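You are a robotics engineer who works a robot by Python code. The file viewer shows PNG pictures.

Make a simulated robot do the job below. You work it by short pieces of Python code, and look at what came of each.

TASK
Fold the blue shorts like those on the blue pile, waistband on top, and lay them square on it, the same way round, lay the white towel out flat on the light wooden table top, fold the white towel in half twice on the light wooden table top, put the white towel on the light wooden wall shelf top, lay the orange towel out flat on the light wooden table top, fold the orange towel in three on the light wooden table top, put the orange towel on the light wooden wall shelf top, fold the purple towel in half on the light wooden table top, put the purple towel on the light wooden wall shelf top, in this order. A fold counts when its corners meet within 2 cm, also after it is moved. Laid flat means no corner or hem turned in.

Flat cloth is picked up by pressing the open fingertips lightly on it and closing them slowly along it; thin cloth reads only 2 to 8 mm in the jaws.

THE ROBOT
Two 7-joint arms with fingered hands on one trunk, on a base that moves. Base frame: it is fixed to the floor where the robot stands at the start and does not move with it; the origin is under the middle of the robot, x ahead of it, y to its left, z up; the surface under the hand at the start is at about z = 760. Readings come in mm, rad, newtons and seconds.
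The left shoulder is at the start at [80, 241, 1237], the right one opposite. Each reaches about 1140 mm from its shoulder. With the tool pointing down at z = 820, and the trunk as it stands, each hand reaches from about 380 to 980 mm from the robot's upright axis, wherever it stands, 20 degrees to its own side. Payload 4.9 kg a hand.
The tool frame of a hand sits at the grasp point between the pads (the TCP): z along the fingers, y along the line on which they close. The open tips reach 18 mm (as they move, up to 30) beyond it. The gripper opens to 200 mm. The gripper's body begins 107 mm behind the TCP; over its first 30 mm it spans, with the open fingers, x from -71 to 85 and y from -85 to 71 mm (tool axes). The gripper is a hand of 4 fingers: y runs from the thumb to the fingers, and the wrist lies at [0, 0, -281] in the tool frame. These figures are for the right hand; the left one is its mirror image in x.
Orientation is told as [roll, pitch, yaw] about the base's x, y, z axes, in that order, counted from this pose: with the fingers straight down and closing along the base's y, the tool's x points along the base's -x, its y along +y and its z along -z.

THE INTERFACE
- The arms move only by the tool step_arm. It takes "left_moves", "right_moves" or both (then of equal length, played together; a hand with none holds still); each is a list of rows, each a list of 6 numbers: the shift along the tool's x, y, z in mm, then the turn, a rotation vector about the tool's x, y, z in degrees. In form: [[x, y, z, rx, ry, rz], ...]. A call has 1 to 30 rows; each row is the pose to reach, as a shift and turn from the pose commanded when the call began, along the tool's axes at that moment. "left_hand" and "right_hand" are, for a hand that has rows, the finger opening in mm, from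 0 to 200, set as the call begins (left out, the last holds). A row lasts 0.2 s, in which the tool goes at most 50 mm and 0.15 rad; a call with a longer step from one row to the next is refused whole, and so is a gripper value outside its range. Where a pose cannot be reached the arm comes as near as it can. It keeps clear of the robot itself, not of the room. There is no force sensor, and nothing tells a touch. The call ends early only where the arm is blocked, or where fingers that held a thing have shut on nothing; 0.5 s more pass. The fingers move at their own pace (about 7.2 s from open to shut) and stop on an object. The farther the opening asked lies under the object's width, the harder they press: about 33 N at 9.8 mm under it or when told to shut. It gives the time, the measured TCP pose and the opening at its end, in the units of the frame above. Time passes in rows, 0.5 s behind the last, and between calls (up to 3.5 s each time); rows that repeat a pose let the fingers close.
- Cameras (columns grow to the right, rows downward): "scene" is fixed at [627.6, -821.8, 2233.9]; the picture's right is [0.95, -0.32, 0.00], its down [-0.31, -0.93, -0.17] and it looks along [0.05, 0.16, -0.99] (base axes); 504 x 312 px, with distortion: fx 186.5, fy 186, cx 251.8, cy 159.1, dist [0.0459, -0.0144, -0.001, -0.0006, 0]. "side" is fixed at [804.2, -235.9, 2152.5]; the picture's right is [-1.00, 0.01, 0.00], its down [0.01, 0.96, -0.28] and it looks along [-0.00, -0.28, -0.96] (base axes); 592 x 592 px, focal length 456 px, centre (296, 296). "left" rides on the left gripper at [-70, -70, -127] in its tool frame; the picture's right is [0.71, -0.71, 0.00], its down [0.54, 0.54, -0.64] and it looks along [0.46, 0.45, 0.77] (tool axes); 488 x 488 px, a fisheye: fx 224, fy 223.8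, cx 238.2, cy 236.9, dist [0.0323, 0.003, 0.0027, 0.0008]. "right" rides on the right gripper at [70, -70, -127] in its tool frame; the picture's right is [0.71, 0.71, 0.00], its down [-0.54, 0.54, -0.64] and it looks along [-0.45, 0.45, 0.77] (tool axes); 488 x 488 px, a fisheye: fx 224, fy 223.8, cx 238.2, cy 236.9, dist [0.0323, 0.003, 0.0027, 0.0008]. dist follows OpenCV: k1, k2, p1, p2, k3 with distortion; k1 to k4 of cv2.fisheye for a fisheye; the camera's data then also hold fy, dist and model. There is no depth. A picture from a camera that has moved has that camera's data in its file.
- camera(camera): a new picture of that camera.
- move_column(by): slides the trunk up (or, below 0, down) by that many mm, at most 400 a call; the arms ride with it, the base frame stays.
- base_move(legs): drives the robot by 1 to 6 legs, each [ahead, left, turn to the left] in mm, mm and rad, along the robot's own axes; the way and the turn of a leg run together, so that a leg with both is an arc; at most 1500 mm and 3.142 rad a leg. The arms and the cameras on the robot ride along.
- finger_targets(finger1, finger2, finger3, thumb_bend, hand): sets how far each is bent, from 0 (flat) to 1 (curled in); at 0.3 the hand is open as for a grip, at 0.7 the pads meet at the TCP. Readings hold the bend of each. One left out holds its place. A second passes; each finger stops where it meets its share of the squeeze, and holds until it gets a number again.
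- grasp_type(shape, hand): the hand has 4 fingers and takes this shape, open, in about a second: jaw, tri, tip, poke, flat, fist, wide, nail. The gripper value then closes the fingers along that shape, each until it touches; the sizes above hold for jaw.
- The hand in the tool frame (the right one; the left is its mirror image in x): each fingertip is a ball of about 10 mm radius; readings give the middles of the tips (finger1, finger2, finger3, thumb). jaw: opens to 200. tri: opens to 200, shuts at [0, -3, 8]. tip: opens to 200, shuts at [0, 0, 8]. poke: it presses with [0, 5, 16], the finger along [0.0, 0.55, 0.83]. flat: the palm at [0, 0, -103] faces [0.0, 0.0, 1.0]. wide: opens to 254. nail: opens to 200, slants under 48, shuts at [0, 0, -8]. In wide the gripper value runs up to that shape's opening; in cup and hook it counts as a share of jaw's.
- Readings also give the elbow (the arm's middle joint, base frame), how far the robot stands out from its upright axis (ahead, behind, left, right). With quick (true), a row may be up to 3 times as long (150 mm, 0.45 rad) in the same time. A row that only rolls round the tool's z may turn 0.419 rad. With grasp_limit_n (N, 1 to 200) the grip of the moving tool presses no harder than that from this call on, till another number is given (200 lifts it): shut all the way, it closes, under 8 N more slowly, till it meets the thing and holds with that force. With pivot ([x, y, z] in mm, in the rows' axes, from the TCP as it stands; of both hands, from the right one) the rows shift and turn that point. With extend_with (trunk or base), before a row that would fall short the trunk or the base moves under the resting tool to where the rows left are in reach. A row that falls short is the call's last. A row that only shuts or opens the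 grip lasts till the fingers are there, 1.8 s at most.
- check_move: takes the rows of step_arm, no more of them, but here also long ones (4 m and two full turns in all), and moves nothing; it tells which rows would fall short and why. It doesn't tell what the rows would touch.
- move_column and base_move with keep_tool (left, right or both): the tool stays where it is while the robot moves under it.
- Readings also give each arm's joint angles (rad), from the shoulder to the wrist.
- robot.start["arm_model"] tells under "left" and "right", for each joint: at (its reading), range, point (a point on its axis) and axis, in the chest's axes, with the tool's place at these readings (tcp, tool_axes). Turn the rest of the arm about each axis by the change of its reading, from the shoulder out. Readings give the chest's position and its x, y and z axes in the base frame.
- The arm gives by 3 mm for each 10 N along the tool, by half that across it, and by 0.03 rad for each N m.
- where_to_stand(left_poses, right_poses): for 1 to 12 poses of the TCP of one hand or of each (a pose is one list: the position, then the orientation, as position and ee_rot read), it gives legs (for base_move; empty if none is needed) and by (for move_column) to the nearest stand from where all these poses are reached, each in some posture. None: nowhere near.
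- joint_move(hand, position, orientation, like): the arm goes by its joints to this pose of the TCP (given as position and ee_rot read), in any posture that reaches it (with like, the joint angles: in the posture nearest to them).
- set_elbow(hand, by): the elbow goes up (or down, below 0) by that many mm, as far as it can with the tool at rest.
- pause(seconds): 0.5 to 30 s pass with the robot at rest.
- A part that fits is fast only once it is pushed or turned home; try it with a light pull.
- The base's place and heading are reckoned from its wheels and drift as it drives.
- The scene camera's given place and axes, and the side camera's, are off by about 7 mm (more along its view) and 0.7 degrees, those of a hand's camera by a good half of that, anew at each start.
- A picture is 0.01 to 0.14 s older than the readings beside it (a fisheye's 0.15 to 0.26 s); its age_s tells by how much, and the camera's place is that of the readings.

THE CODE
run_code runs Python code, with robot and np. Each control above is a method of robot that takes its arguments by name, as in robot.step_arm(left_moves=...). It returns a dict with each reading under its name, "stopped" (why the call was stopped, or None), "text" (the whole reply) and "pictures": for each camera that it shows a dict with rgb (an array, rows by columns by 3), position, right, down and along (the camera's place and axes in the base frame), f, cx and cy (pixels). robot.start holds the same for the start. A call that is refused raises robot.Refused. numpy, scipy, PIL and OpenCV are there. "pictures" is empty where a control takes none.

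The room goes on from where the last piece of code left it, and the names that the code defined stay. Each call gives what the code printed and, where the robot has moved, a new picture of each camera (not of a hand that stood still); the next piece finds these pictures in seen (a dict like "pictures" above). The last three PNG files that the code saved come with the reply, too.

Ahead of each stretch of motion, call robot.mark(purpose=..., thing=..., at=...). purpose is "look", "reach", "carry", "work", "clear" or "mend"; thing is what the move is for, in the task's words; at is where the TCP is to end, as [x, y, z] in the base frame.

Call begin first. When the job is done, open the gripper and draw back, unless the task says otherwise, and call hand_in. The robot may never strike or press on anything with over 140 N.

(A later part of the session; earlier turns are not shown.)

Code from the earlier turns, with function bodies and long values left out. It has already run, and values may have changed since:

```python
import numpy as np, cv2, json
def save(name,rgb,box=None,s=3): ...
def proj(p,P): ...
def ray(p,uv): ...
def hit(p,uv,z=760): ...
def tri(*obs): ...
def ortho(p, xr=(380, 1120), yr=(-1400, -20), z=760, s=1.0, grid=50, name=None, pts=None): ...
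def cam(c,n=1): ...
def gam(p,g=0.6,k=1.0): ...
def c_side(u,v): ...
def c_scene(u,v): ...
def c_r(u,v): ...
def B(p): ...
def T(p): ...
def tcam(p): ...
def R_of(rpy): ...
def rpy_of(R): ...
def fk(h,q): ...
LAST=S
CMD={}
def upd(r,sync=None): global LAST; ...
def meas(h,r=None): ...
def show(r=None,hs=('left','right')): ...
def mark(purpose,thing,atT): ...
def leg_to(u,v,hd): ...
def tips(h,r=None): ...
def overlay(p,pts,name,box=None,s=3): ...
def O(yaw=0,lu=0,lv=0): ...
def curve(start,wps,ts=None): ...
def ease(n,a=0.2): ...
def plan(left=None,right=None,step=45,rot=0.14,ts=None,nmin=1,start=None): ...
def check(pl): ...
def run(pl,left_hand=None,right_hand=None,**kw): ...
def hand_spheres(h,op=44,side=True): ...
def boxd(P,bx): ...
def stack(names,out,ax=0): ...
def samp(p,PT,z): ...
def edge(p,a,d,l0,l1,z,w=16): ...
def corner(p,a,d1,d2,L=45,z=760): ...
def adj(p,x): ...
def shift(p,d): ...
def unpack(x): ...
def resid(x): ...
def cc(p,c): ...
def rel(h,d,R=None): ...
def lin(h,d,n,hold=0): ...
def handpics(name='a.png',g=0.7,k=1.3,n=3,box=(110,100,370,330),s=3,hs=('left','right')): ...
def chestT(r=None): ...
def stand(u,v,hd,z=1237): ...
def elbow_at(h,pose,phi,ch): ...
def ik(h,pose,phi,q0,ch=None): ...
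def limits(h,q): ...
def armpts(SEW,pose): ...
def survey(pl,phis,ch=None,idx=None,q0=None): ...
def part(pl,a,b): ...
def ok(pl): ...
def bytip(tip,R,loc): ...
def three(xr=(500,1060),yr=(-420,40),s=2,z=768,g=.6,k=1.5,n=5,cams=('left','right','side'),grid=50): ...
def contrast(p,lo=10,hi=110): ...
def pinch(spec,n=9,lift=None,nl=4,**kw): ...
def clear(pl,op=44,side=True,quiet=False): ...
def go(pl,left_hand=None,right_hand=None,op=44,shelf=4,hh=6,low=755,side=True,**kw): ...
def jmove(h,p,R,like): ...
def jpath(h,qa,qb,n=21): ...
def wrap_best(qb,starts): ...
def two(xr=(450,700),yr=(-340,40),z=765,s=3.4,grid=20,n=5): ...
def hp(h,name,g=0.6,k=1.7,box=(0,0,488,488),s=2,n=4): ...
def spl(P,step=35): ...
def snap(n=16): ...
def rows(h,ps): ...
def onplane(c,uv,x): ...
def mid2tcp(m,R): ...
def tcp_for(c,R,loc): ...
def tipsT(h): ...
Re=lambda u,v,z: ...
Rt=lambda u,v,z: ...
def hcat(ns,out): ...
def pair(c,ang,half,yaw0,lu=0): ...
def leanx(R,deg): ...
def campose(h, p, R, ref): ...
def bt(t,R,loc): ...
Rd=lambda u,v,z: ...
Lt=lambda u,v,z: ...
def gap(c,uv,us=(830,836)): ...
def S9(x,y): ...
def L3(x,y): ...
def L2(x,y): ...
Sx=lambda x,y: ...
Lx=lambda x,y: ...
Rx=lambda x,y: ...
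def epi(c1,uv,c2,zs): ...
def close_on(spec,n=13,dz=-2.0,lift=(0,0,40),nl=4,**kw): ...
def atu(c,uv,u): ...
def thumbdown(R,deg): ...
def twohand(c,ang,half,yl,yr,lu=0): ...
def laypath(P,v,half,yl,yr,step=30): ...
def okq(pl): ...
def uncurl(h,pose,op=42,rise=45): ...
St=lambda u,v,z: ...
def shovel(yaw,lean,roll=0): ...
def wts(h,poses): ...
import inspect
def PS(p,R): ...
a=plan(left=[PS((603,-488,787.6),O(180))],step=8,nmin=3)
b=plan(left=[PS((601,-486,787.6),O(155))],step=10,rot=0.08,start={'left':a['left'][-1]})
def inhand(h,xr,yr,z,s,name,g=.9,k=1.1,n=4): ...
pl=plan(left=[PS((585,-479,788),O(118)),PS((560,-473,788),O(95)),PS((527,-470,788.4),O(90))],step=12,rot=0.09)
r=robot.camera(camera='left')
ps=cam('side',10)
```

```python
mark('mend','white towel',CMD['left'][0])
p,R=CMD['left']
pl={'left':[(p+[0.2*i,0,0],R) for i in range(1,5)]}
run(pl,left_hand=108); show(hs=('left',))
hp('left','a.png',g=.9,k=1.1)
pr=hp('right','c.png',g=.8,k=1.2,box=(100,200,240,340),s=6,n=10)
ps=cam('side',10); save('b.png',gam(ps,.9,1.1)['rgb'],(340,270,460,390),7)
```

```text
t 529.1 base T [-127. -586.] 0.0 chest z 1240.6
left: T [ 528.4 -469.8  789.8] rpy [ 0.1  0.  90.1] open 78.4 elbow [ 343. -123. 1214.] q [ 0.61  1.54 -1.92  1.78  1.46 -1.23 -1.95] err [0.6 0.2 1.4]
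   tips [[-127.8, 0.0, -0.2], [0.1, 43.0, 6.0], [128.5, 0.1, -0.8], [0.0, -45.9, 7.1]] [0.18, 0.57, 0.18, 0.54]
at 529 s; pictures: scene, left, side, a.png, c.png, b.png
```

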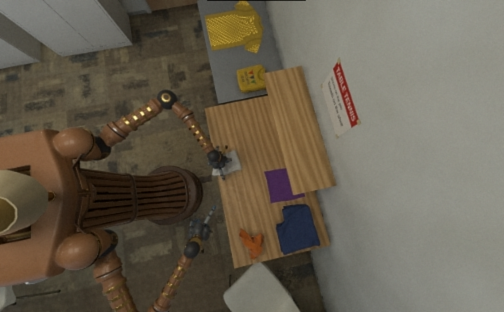

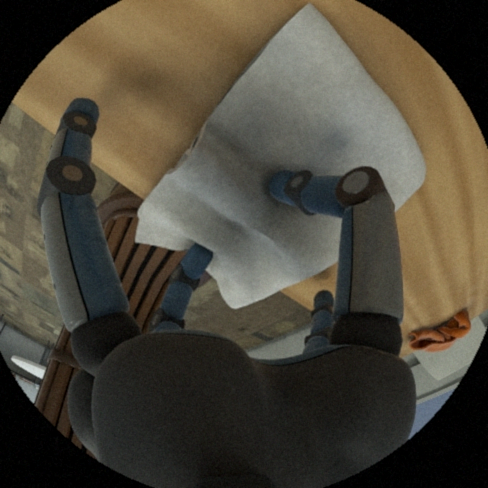

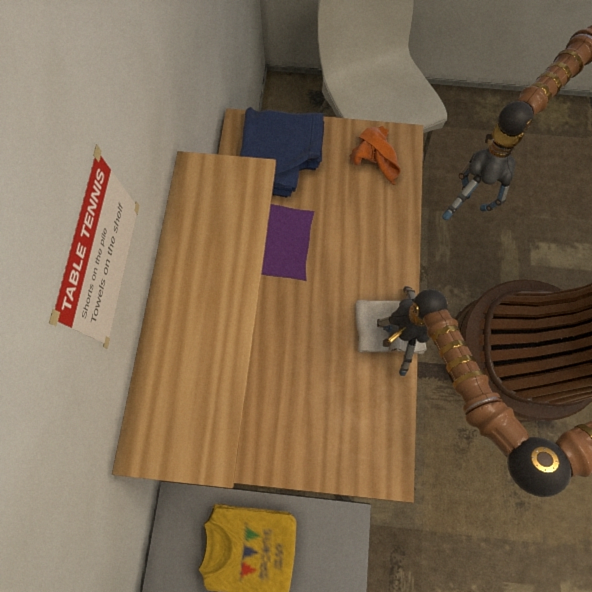

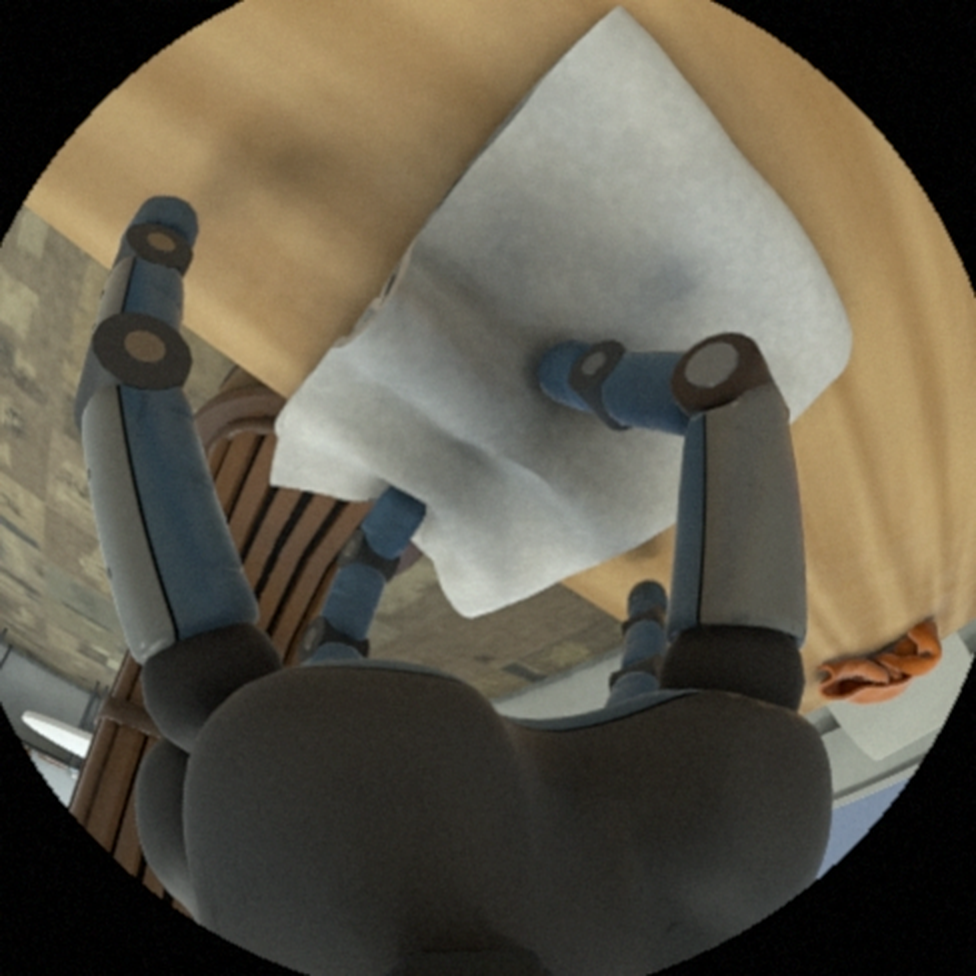

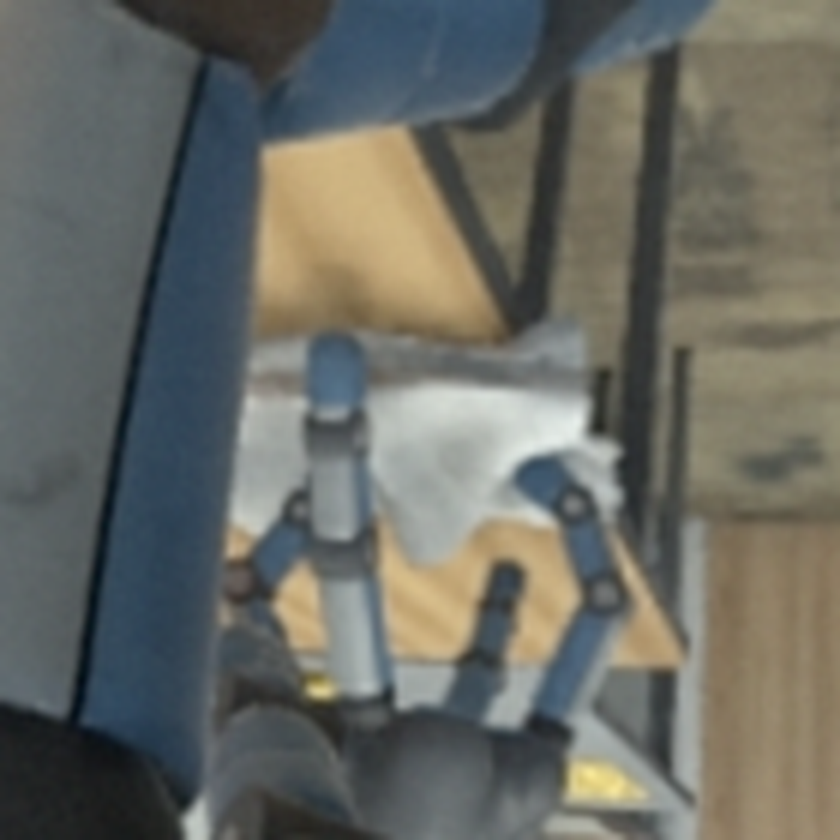

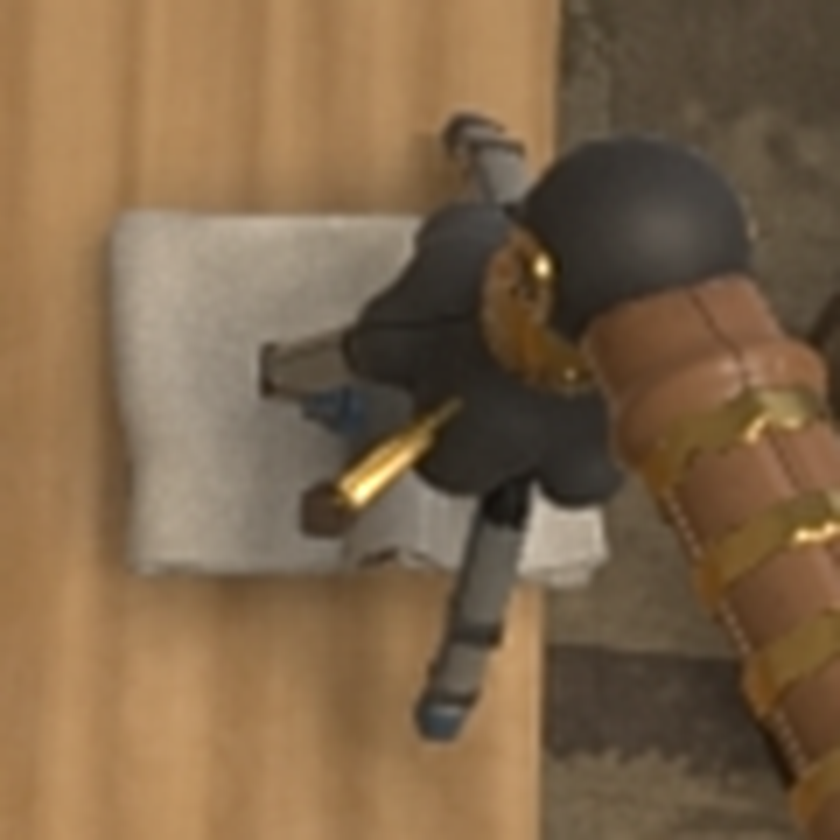

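```python
print(LAST['text'][:900])
r=upd(robot.finger_targets(hand='left',finger1=0.0,finger2=0.485,finger3=0.0,thumb_bend=0.49)); show(hs=('left',))
print(r['text'][:500])
hp('left','a.png',g=.9,k=1.1)
pr=hp('right','c.png',g=.8,k=1.2,box=(100,200,240,340),s=6,n=10)
ps=cam('side',10); save('b.png',gam(ps,.9,1.1)['rgb'],(340,270,460,390),7)
```

```text
time: 529.1
left_position: [475.7, -523.1, 789.8]
left_ee_rot: [0.002, 0.0, 1.466]
left_opening: 78.4
left_shape: tip
left_bend: [0.18, 0.57, 0.18, 0.54]
left_fingertips: [[-127.8, 0.0, -0.2], [0.1, 43.0, 6.0], [128.5, 0.1, -0.8], [0.0, -45.9, 7.1]]
left_joint angles: [0.609, 1.545, -1.923, 1.78, 1.464, -1.23, -1.946]
left_elbow: [328.0, -159.0, 1214.0]
right_position: [258.1, -910.4, 897.4]
right_ee_rot: [0.229, -0.225, 0.649]
right_opening: 42.9
right_shape: tip
right_bend: [0.0, 0.61, 0.0, 0.61]
right_fingertips: [[145.4, 0.0, -12.9], [0.6, 31.5, 8.1], [-146.1, 0.1, -12.4], [0.2, -31.4, 7.7]]
right_joint angles: [1.417, 1.524, -1.747, 2.316, -1.524, 1.222, 1.655]
right_elbow: [-70.0, -1264.0, 1212.0]
left joints allow a turn about the tool's z of: [1.047, -5.236]
trunk travel left (down, up): [-257.0, 583.0]
robot x, y, heading: [-187.9, -569.0, -0.106]
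stands out: [750.0, 300.0, 550.
t 530.0 base T [-127. -586.] 0.0 chest z 1240.6
left: T [ 527.9 -469.9  789.7] rpy [-0.1  0.  90.1] open 138.9 elbow [ 343. -123. 1214.] q [ 0.61  1.54 -1.92  1.78  1.46 -1.23 -1.94] err [0.1 0.1 1.3]
   tips [[-139.3, -0.4, -10.3], [0.2, 64.4, 7.7], [139.2, -0.6, -10.7], [-0.4, -60.1, 7.6]] [0.0, 0.48, 0.06, 0.5]
time: 530.0
left_position: [475.2, -523.1, 789.7]
left_ee_rot: [-0.002, 0.0, 1.466]
left_opening: 138.9
left_shape: fingers
left_bend: [0.0, 0.48, 0.06, 0.5]
left_fingertips: [[-139.3, -0.4, -10.3], [0.2, 64.4, 7.7], [139.2, -0.6, -10.7], [-0.4, -60.1, 7.6]]
left_joint angles: [0.609, 1.545, -1.925, 1.782, 1.461, -1.229, -1.944]
left_elbow: [328.0, -159.0, 1214.0]
right_position: [258.1, -910.4, 897.4]
right_ee_rot: [0.229, -0.225, 0.649]
right_opening: 42.9
right_shape: tip
right_bend: [0.0, 0.
at 530 s; pictures: scene, left, side, a.png, c.png, b.png
```

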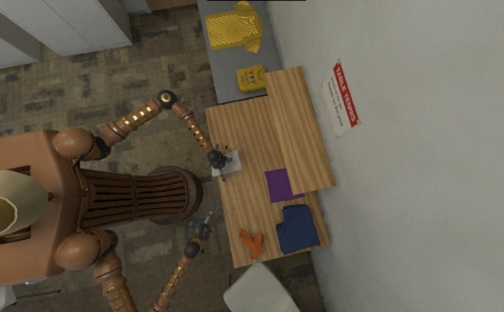

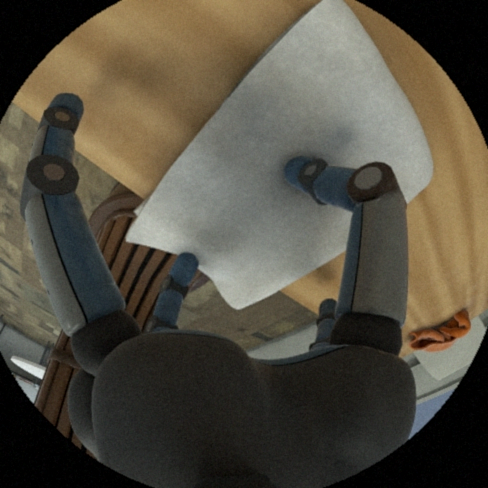

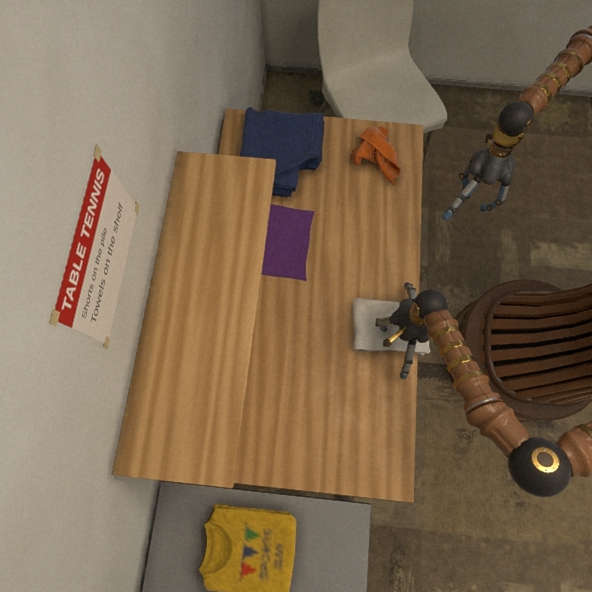

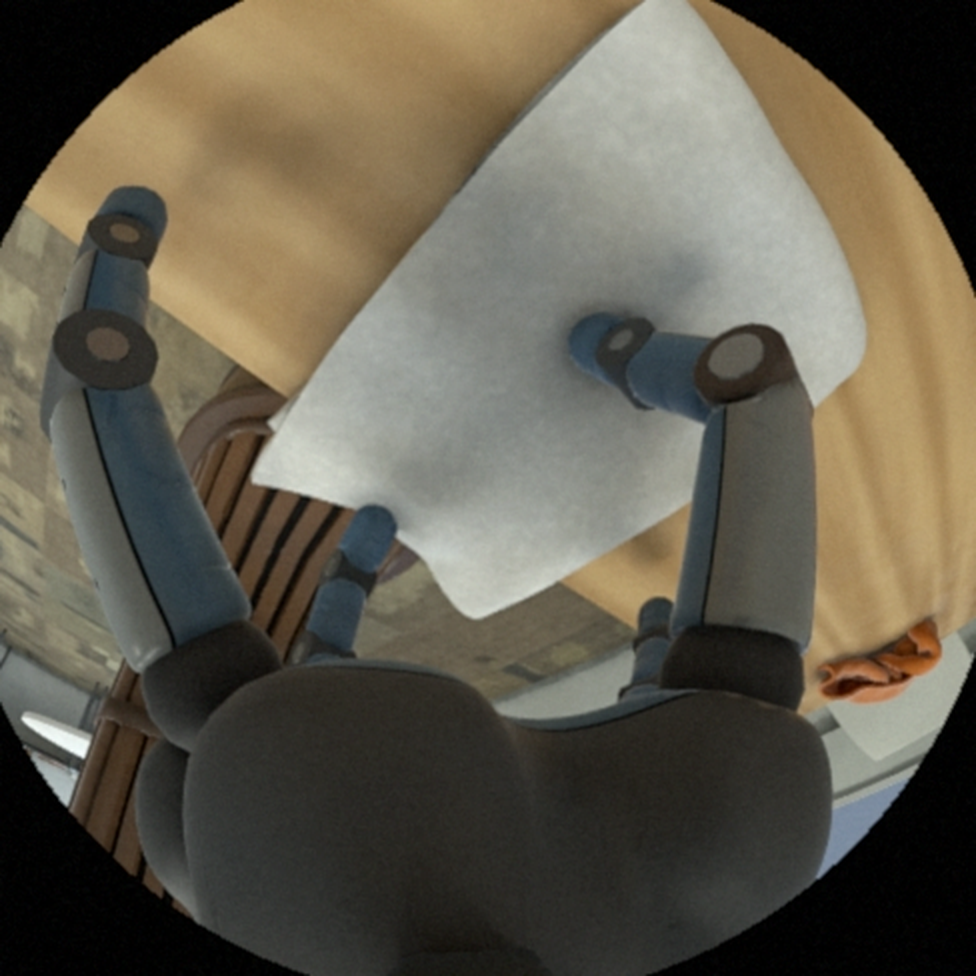

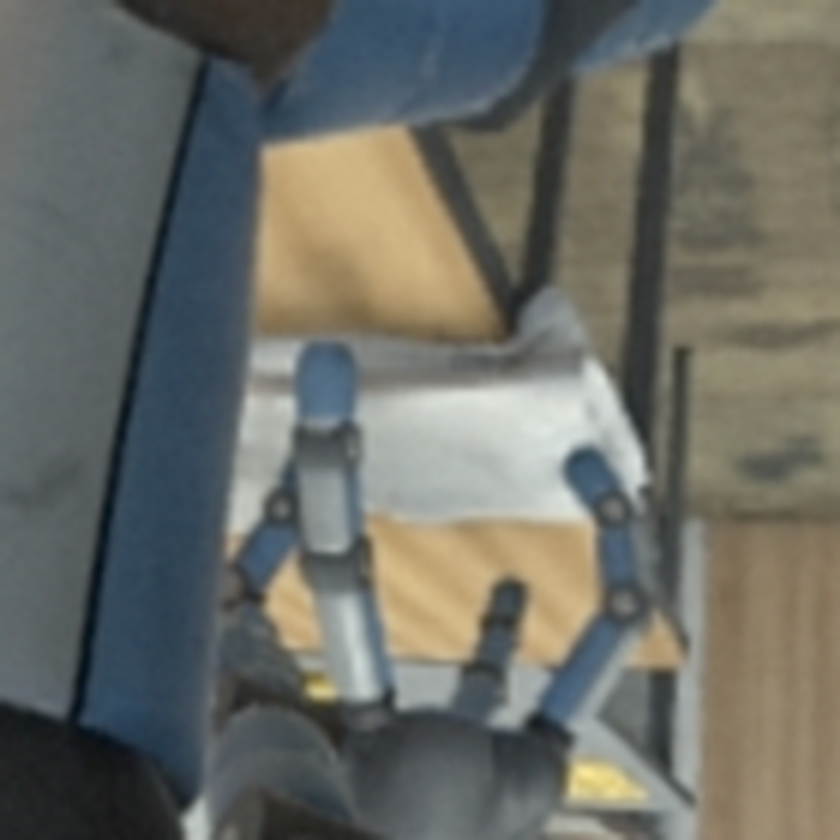

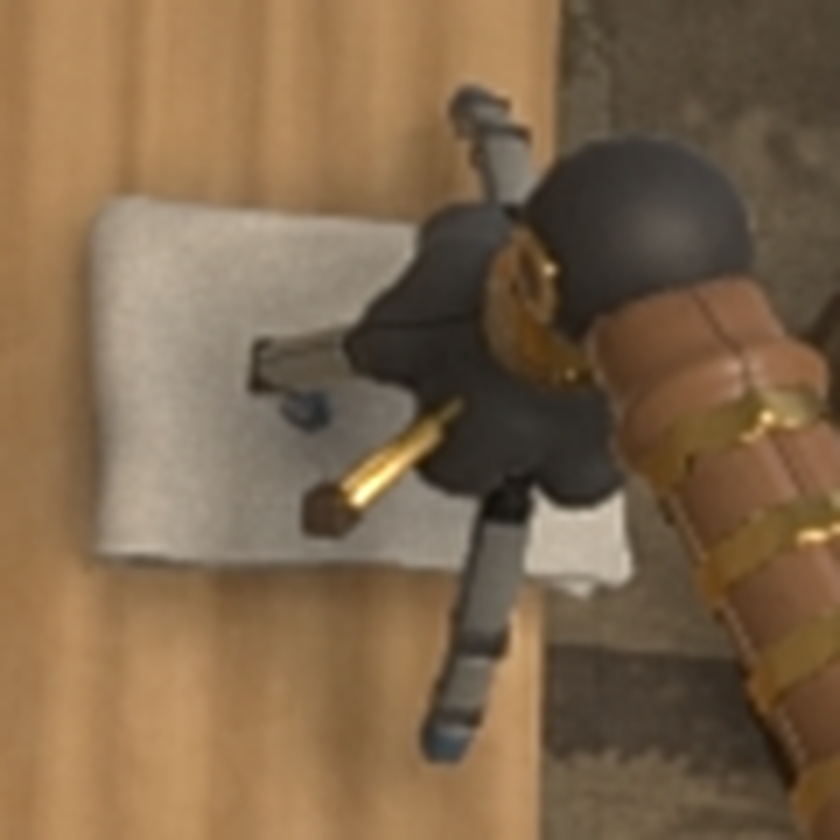

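```python
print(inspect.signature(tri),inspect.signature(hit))
cl=cc(cam('left',4),'left'); cs=cc(cam('side',8),'side'); cr=cc(cam('right',6),'right')
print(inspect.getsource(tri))
```

```text
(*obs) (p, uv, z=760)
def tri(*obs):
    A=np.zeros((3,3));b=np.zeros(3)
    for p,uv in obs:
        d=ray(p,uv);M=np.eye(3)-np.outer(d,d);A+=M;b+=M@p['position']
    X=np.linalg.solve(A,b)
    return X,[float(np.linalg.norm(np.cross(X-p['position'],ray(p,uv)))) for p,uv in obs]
at 530 s; pictures: none, as the robot has not moved
```

```python
print('top corner',tri((cl,(126,241)),(cs,(430,353))))
print('low corner',tri((cl,(134,211)),(cs,(423.6,355.3))))
print('crease top',tri((cl,(238,309)),(cr,(100+595/6,200+358/6))))
print('edge',hit(cl,(100,170),760),hit(cl,(283,291),760),hit(cs,(340+543/7,270+600/7),760))
print(tipsT('left'))
for uv in((100+550/6,200+287/6),(100+650/6,200+485/6)):
    d=ray(cr,uv); 
    for v in(-560,-480,-400): print(uv,v,(cr['position']+d*(v-cr['position'][1])/d[1]).round(0))
```

```text
top corner (array([ 438.67027856, -410.26174773,  777.130959  ]), [4.504806043373287, 4.504806043373209])
low corner (array([ 450.80285039, -403.89761015,  750.14650801]), [2.2249871206753373, 2.2249871206754466])
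crease top (array([ 437.58277135, -564.86245084,  777.71811324]), [2.915782776777861, 2.91578277677774])
edge [ 473.61116937 -359.42032083  760.        ] [ 481.15630097 -596.66970288  760.        ] [ 472.37339904 -396.65461195  760.        ]
[[ 528.1 -330.6  800. ]
 [ 463.5 -470.2  781.9]
 [ 528.6 -609.1  800.4]
 [ 588.  -469.4  782.2]]
(191.66666666666669, 247.83333333333334) -560 [ 461. -560.  743.]
(191.66666666666669, 247.83333333333334) -480 [ 481. -480.  700.]
(191.66666666666669, 247.83333333333334) -400 [ 500. -400.  657.]
(208.33333333333331, 280.8333333333333) -560 [ 418. -560.  823.]
(208.33333333333331, 280.8333333333333) -480 [ 429. -480.  794.]
(208.33333333333331, 280.8333333333333) -400 [ 441. -400.  765.]
at 530 s; pictures: none, as the robot has not moved
```

```python
def rb(b): return 110-250*(b-0.3)
def lowtip(t,R,b=0.675): return bt(t,R,np.array([0,rb(b),8.]))
Rc=shovel(90,73)
print(Rc.round(2))
pre=lowtip((415,-481,708),Rc)
print(pre[0])
p0,R0_=CMD['left']
a=plan(left=[PS((516,-470,788.4),O(90))],step=6,nmin=2)
b=plan(left=[PS((515,-470,803),O(90)),PS((490,-473,835),shovel(90,18)),PS((420,-478,815),shovel(90,50)),PS(pre[0]+[-12,0,22],Rc)],start={'left':a['left'][-1]},step=30)
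pl={'left':a['left']+b['left']}
for p,R in pl['left']: print(p.round(0),(p+R@[0,64,8]).round(0),(p+R@[0,-60,8]).round(0))
check(pl)
c=plan(left=[lowtip((463,-481,712),Rc),lowtip((464,-481,753),Rc),PS((540,-475,900),shovel(90,60)),PS((640,-460,1030),shovel(90,48)),PS((660,-400,1370),shovel(90,55))],start={'left':pl['left'][-1]})
check({'left':pl['left'][::2]+c['left']})
```

```text
[[-0.   -0.29  0.96]
 [-1.    0.   -0.  ]
 [ 0.   -0.96 -0.29]]
[ 412.10060215 -481.          725.87892592]
[ 522. -470.  788.] [ 458. -470.  780.] [ 582. -470.  780.]
[ 516. -470.  788.] [ 452. -470.  780.] [ 576. -470.  780.]
[ 515. -470.  801.] [ 451. -470.  793.] [ 575. -470.  793.]
[ 513. -470.  812.] [ 449. -470.  803.] [ 573. -470.  805.]
[ 506. -471.  825.] [ 443. -471.  810.] [ 567. -471.  823.]
[ 496. -472.  833.] [ 436. -472.  810.] [ 557. -472.  840.]
[ 486. -473.  835.] [ 429. -473.  805.] [ 545. -473.  848.]
[ 473. -474.  833.] [ 419. -474.  798.] [ 530. -474.  853.]
[ 458. -475.  830.] [ 408. -475.  790.] [ 513. -475.  856.]
[ 443. -476.  826.] [ 397. -476.  780.] [ 495. -476.  857.]
[ 429. -477.  821.] [ 389. -477.  770.] [ 478. -477.  857.]
[ 420. -478.  815.] [ 385. -478.  760.] [ 464. -478.  856.]
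[ 413. -479.  804.] [ 384. -479.  747.] [ 453. -479.  850.]
[ 407. -480.  787.] [ 384. -480.  727.] [ 442. -480.  837.]
[ 403. -480.  769.] [ 386. -480.  707.] [ 433. -480.  821.]
[ 401. -481.  756.] [ 388. -481.  692.] [ 428. -481.  810.]
[ 400. -481.  748.] [ 389. -481.  684.] [ 425. -481.  803.]
every row is in reach
left fingertips at the last pose, as now bent (base frame): [[352.0, -381.0, 750.0], [336.0, -520.0, 684.0], [323.0, -658.0, 751.0], [372.0, -524.0, 803.0]]
every row is in reach
left fingertips at the last pose, as now bent (base frame): [[620.0, -327.0, 1375.0], [583.0, -464.0, 1313.0], [591.0, -604.0, 1376.0], [654.0, -471.0, 1414.0]]
at 530 s; pictures: scene, side
```

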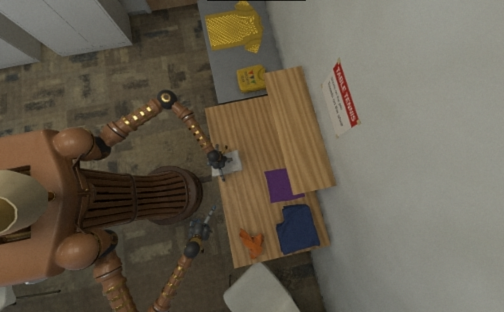

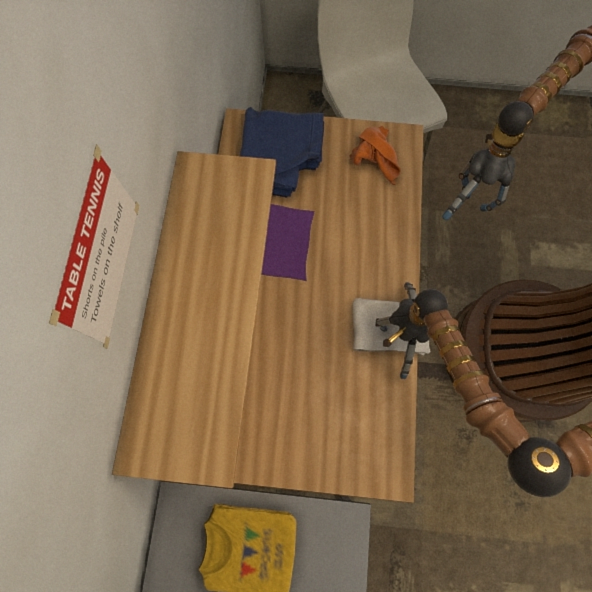

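```python
mark('work','white towel',(516,-470,788))
b=plan(left=[PS((515,-470,806),O(90)),PS((490,-473,845),shovel(90,18)),PS((420,-478,825),shovel(90,50)),PS(pre[0]+[-12,0,22],Rc)],start={'left':a['left'][-1]},step=30)
run({'left':a['left']+b['left'][:2]})
mark('reach','white towel',(460,-481,771))
run({'left':b['left'][2:]})
r=upd(robot.finger_targets(hand='left',finger2=0.675,thumb_bend=0.39)); show(hs=('left',)); print(tipsT('left'))
hp('left','a.png',g=.9,k=1.1)
pr=hp('right','c.png',g=.8,k=1.2,box=(130,200,270,340),s=6,n=10)
ps=cam('side',10); save('b.png',gam(ps,.9,1.1)['rgb'],(340,270,480,390),7)
```

```text
t 535.7 base T [-127. -586.] 0.0 chest z 1233.6
left: T [ 400.3 -481.2  747.6] rpy [-72.9  -0.1  89.9] open 151.4 elbow [ 238. -108.  980.] q [ 0.76  1.05 -2.56  2.22 -0.67 -1.79 -1.2 ] err [ 0.2 -0.2 -0.3]
   tips [[-139.3, -0.4, -10.3], [0.7, 36.0, 12.5], [139.2, -0.6, -10.7], [0.6, -86.2, 8.3]] [0.0, 0.58, 0.06, 0.4]
[[ 390.8 -341.8  751.3]
 [ 401.6 -481.8  709.5]
 [ 390.  -620.3  751. ]
 [ 433.6 -482.   827.5]]
at 536 s; pictures: scene, left, side, a.png, c.png, b.png
```

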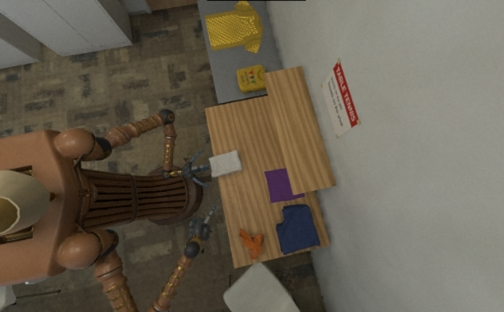

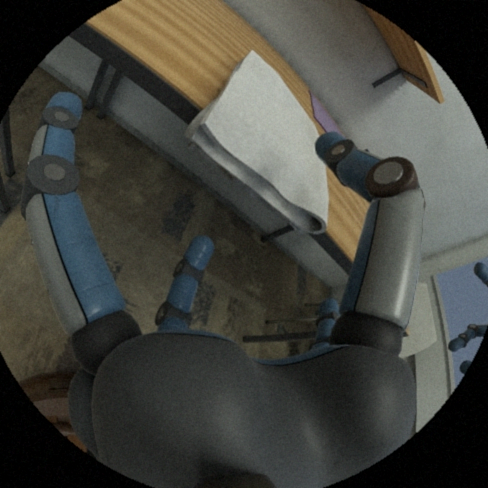

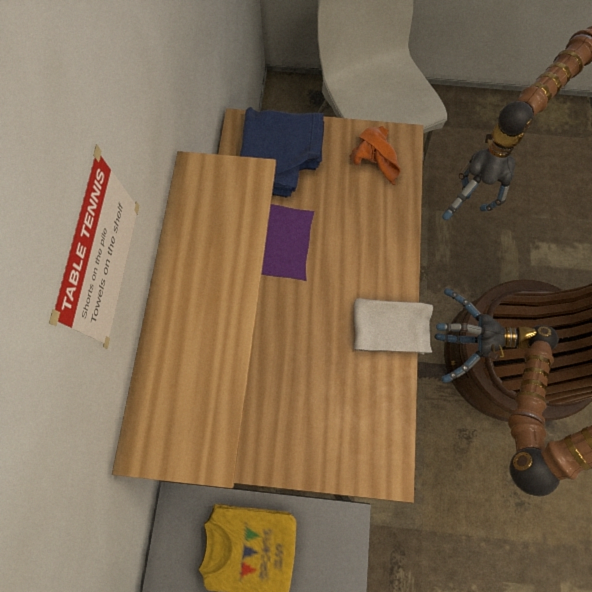

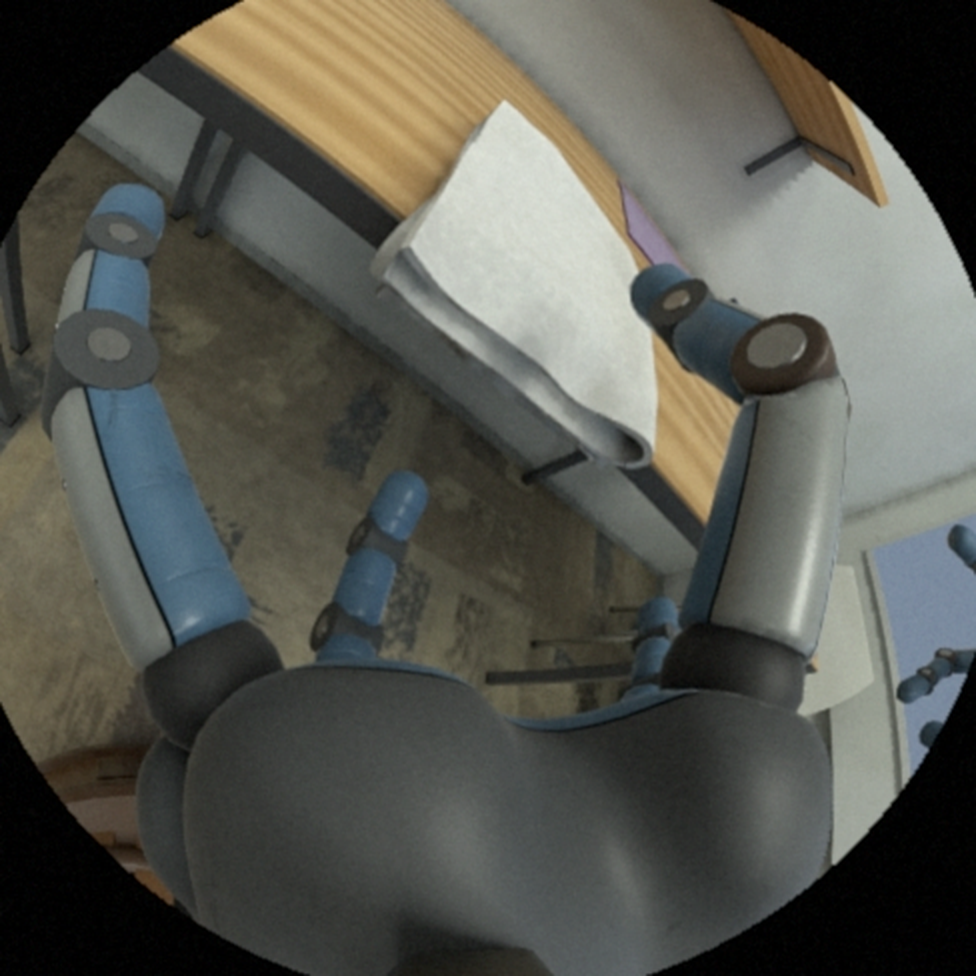

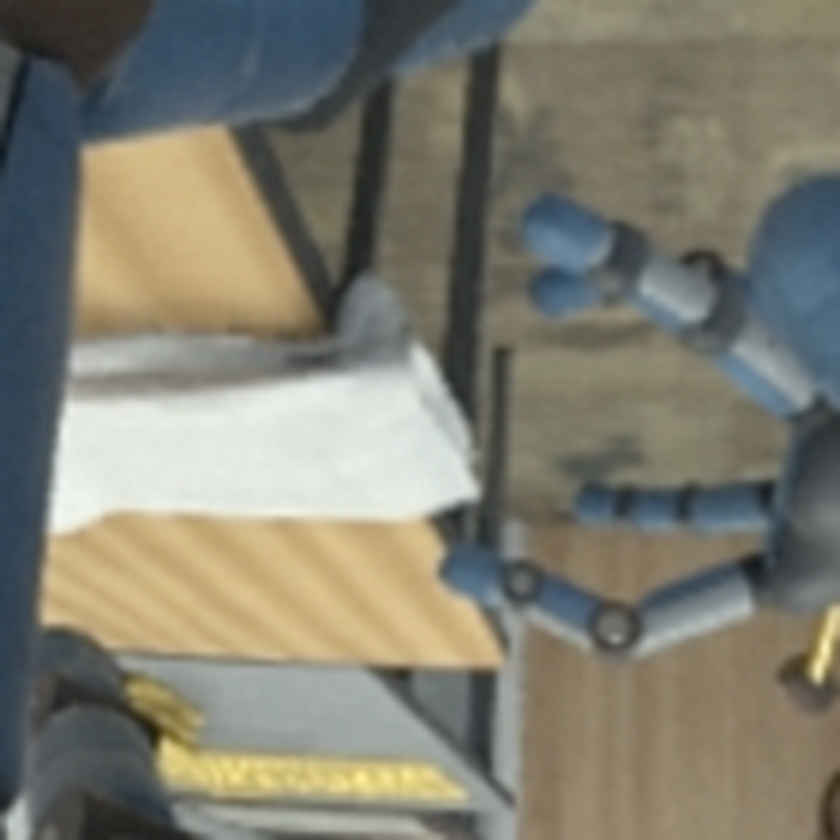

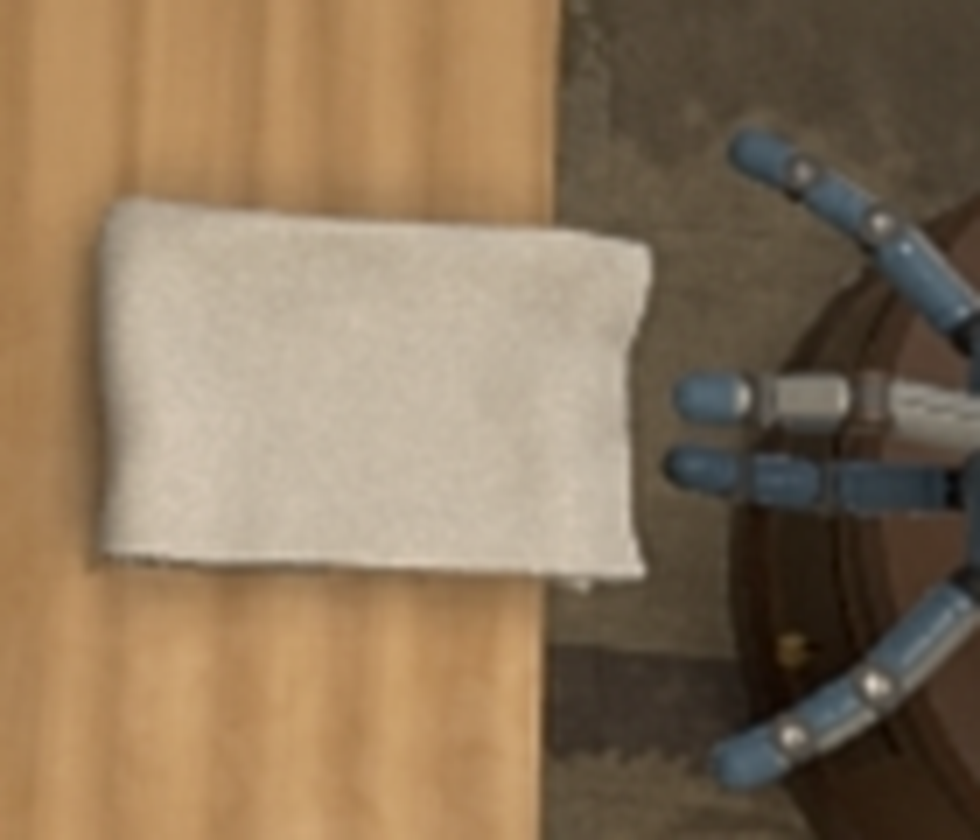

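```python
pl_=cam('left',10); cl=cc(pl_,'left'); cs=cc(cam('side',8),'side'); cr=cc(cam('right',8),'right')
save('a.png',gam(pl_,.8,1.1)['rgb'],(170,90,340,260),6)
print(cl['position'],cr['position'])
print('top corner',tri((cl,(205,123)),(cs,(340+642/7,270+575/7)),(cr,(130+478/6,200+495/6))))
print('low corner',tri((cl,(185.5,138)),(cs,(340+583/7,270+590/7))))
print('crease top',tri((cl,(326,225)),(cr,(130+412/6,200+345/6)),(cs,(340+652/7,270+255/7))))
for uv in ((100,35),(150,75),(200,108),(335,240)): print('edge',hit(cl,uv,760))
d=ray(cr,(130+370/6,200+270/6))
for v in(-570,-550,-530,-500): print(v,(cr['position']+d*(v-cr['position'][1])/d[1]).round(0))
```

```text
[ 295.05399321 -408.72010453  855.00343866] [  351.61018781 -1007.83251251   986.08992698]
top corner (array([ 434.0576622 , -412.52989958,  773.83690394]), [3.081606143884317, 3.1084763505014403, 1.4404789471648063])
low corner (array([ 450.0325907 , -409.88497868,  740.25143486]), [3.2207463376385332, 3.2207463376385137])
crease top (array([ 439.15108504, -557.34460635,  775.30509999]), [6.861629252207107, 8.48916964732823, 7.655474031712448])
edge [ 463.47949915 -297.78977075  760.        ]
edge [ 459.74217405 -356.94407247  760.        ]
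edge [ 469.948733   -405.37661962  760.        ]
edge [ 477.28721593 -622.77119798  760.        ]
-570 [ 460. -570.  741.]
-550 [ 464. -550.  730.]
-530 [ 469. -530.  719.]
-500 [ 477. -500.  702.]
at 536 s; pictures: a.png
```

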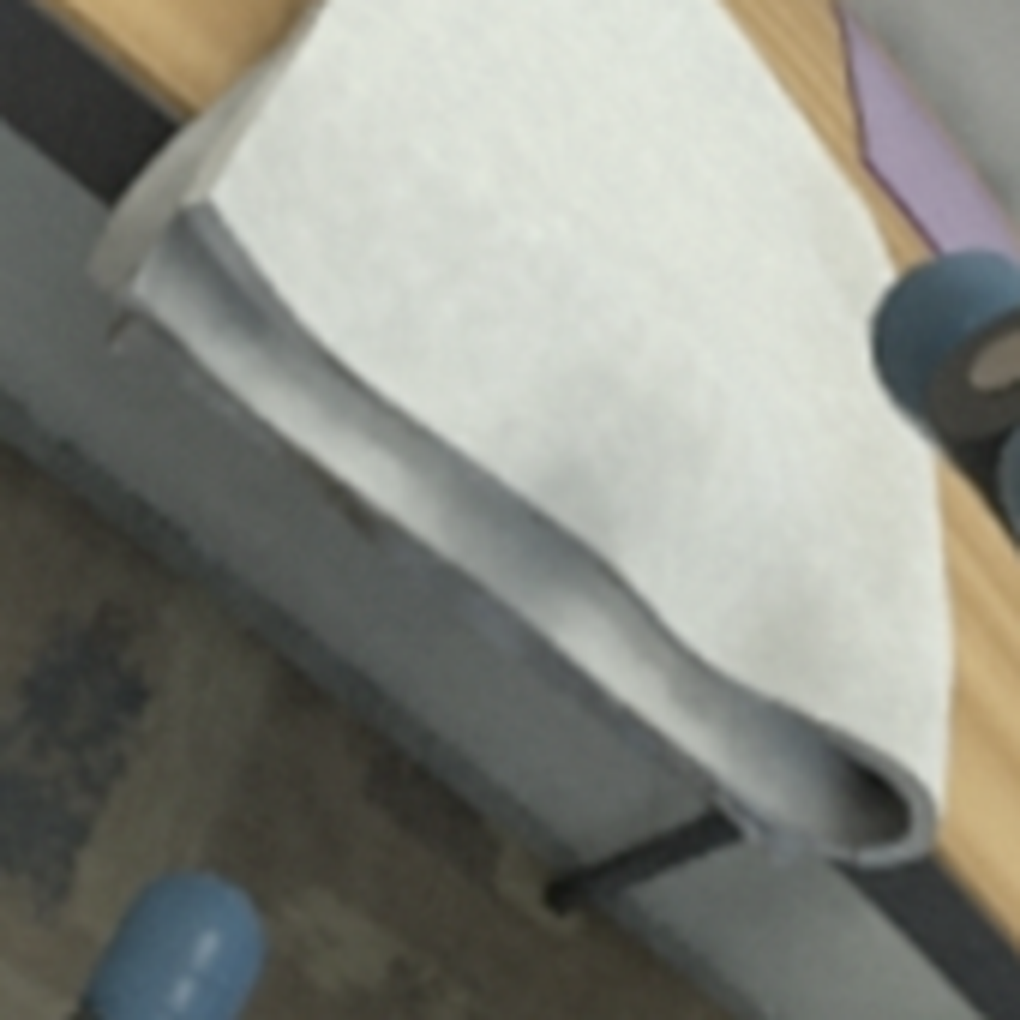

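```python
def hitu(c,uv,u):
    d=ray(c,uv); return (c['position']+d*(u-c['position'][0])/d[0]).round(1)
f=lambda x,y:(170+x/6,90+y/6)
for nm,xy in (('band top',(130,85)),('band top',(190,118)),('band bot',(0,120)),('band bot',(105,200)),('band top r',(940,855)),('band top r',(1015,945)),('band bot r',(850,870)),('band bot r',(985,1015))):
    print(nm,hitu(cl,f(*xy),475))
for nm,xy in (('flap end mid',(480,578)),('flap 3',(370,535)),('flap4',(115,348)),('top end mid',(540,515))):
    print(nm,[hitu(cl,f(*xy),u).tolist() for u in (435,445,455,465)])
print(robot.camera(camera='left').keys())
```

```text
band top [ 475.  -397.6  754.8]
band top [ 475.  -407.3  757.1]
band bot [ 475.  -385.6  735.9]
band bot [ 475.  -406.   736.9]
band top r [ 475.  -601.5  759.1]
band top r [ 475.  -637.3  758.8]
band bot r [ 475.  -595.9  740.8]
band bot r [ 475.  -659.   740.6]
flap end mid [[435.0, -475.9, 757.5], [445.0, -480.7, 750.6], [455.0, -485.5, 743.6], [465.0, -490.3, 736.6]]
flap 3 [[435.0, -461.5, 750.7], [445.0, -465.3, 743.2], [455.0, -469.1, 735.8], [465.0, -472.9, 728.3]]
flap4 [[435.0, -419.8, 747.0], [445.0, -420.6, 739.3], [455.0, -421.4, 731.6], [465.0, -422.2, 723.8]]
top end mid [[435.0, -473.0, 771.2], [445.0, -477.6, 765.3], [455.0, -482.2, 759.3], [465.0, -486.8, 753.3]]
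dict_keys(['stopped', 'text', 'taken', 'pictures'])
at 536 s; pictures: none, as the robot has not moved
```

```python
pl=plan(left=[lowtip((425,-481,712),Rc),lowtip((455,-481,711),Rc),lowtip((463,-481,724),Rc)],step=14)
run(pl); show(hs=('left',)); t=tipsT('left'); print(t)
loc=np.array(LAST['left_fingertips'][1])
pl=plan(left=[bt((463,-481,752),Rc,loc)],step=7)
run(pl); show(hs=('left',)); print(tipsT('left'))
pl_=cam('left',6); save('a.png',gam(pl_,.8,1.1)['rgb'],(90,90,390,390),3.3)
pr=hp('right','c.png',g=.8,k=1.2,box=(130,200,270,340),s=6,n=10)
ps=cam('side',10); save('b.png',gam(ps,.9,1.1)['rgb'],(340,270,480,390),7)
```

```text
t 537.4 base T [-127. -586.] 0.0 chest z 1233.2
left: T [ 460.2 -481.2  742. ] rpy [-72.8  -0.1  89.9] open 151.4 elbow [232. -98. 983.] q [ 0.8   1.05 -2.46  2.13 -0.62 -1.64 -1.23] err [ 0.1 -0.2  0.1]
   tips [[-139.3, -0.4, -10.3], [0.1, 17.5, 8.4], [139.2, -0.6, -10.7], [0.6, -86.2, 8.3]] [0.0, 0.67, 0.06, 0.4]
[[ 450.7 -341.9  745.7]
 [ 463.1 -481.3  722.8]
 [ 449.9 -620.4  745.5]
 [ 493.6 -482.   821.9]]
t 538.9 base T [-127. -586.] 0.0 chest z 1233.2
left: T [ 459.5 -480.8  771.4] rpy [-72.9  -0.1  89.9] open 151.4 elbow [236. -92. 994.] q [ 0.81  1.08 -2.43  2.2  -0.6  -1.66 -1.27] err [-0.5  0.1  0.2]
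   tips [[-139.3, -0.4, -10.3], [0.1, 17.5, 8.4], [139.2, -0.6, -10.7], [0.6, -86.2, 8.3]] [0.0, 0.67, 0.06, 0.4]
[[ 450.1 -341.5  775.1]
 [ 462.4 -480.8  752.2]
 [ 449.2 -620.   774.8]
 [ 492.9 -481.6  851.3]]
at 539 s; pictures: scene, left, side, a.png, c.png, b.png
```

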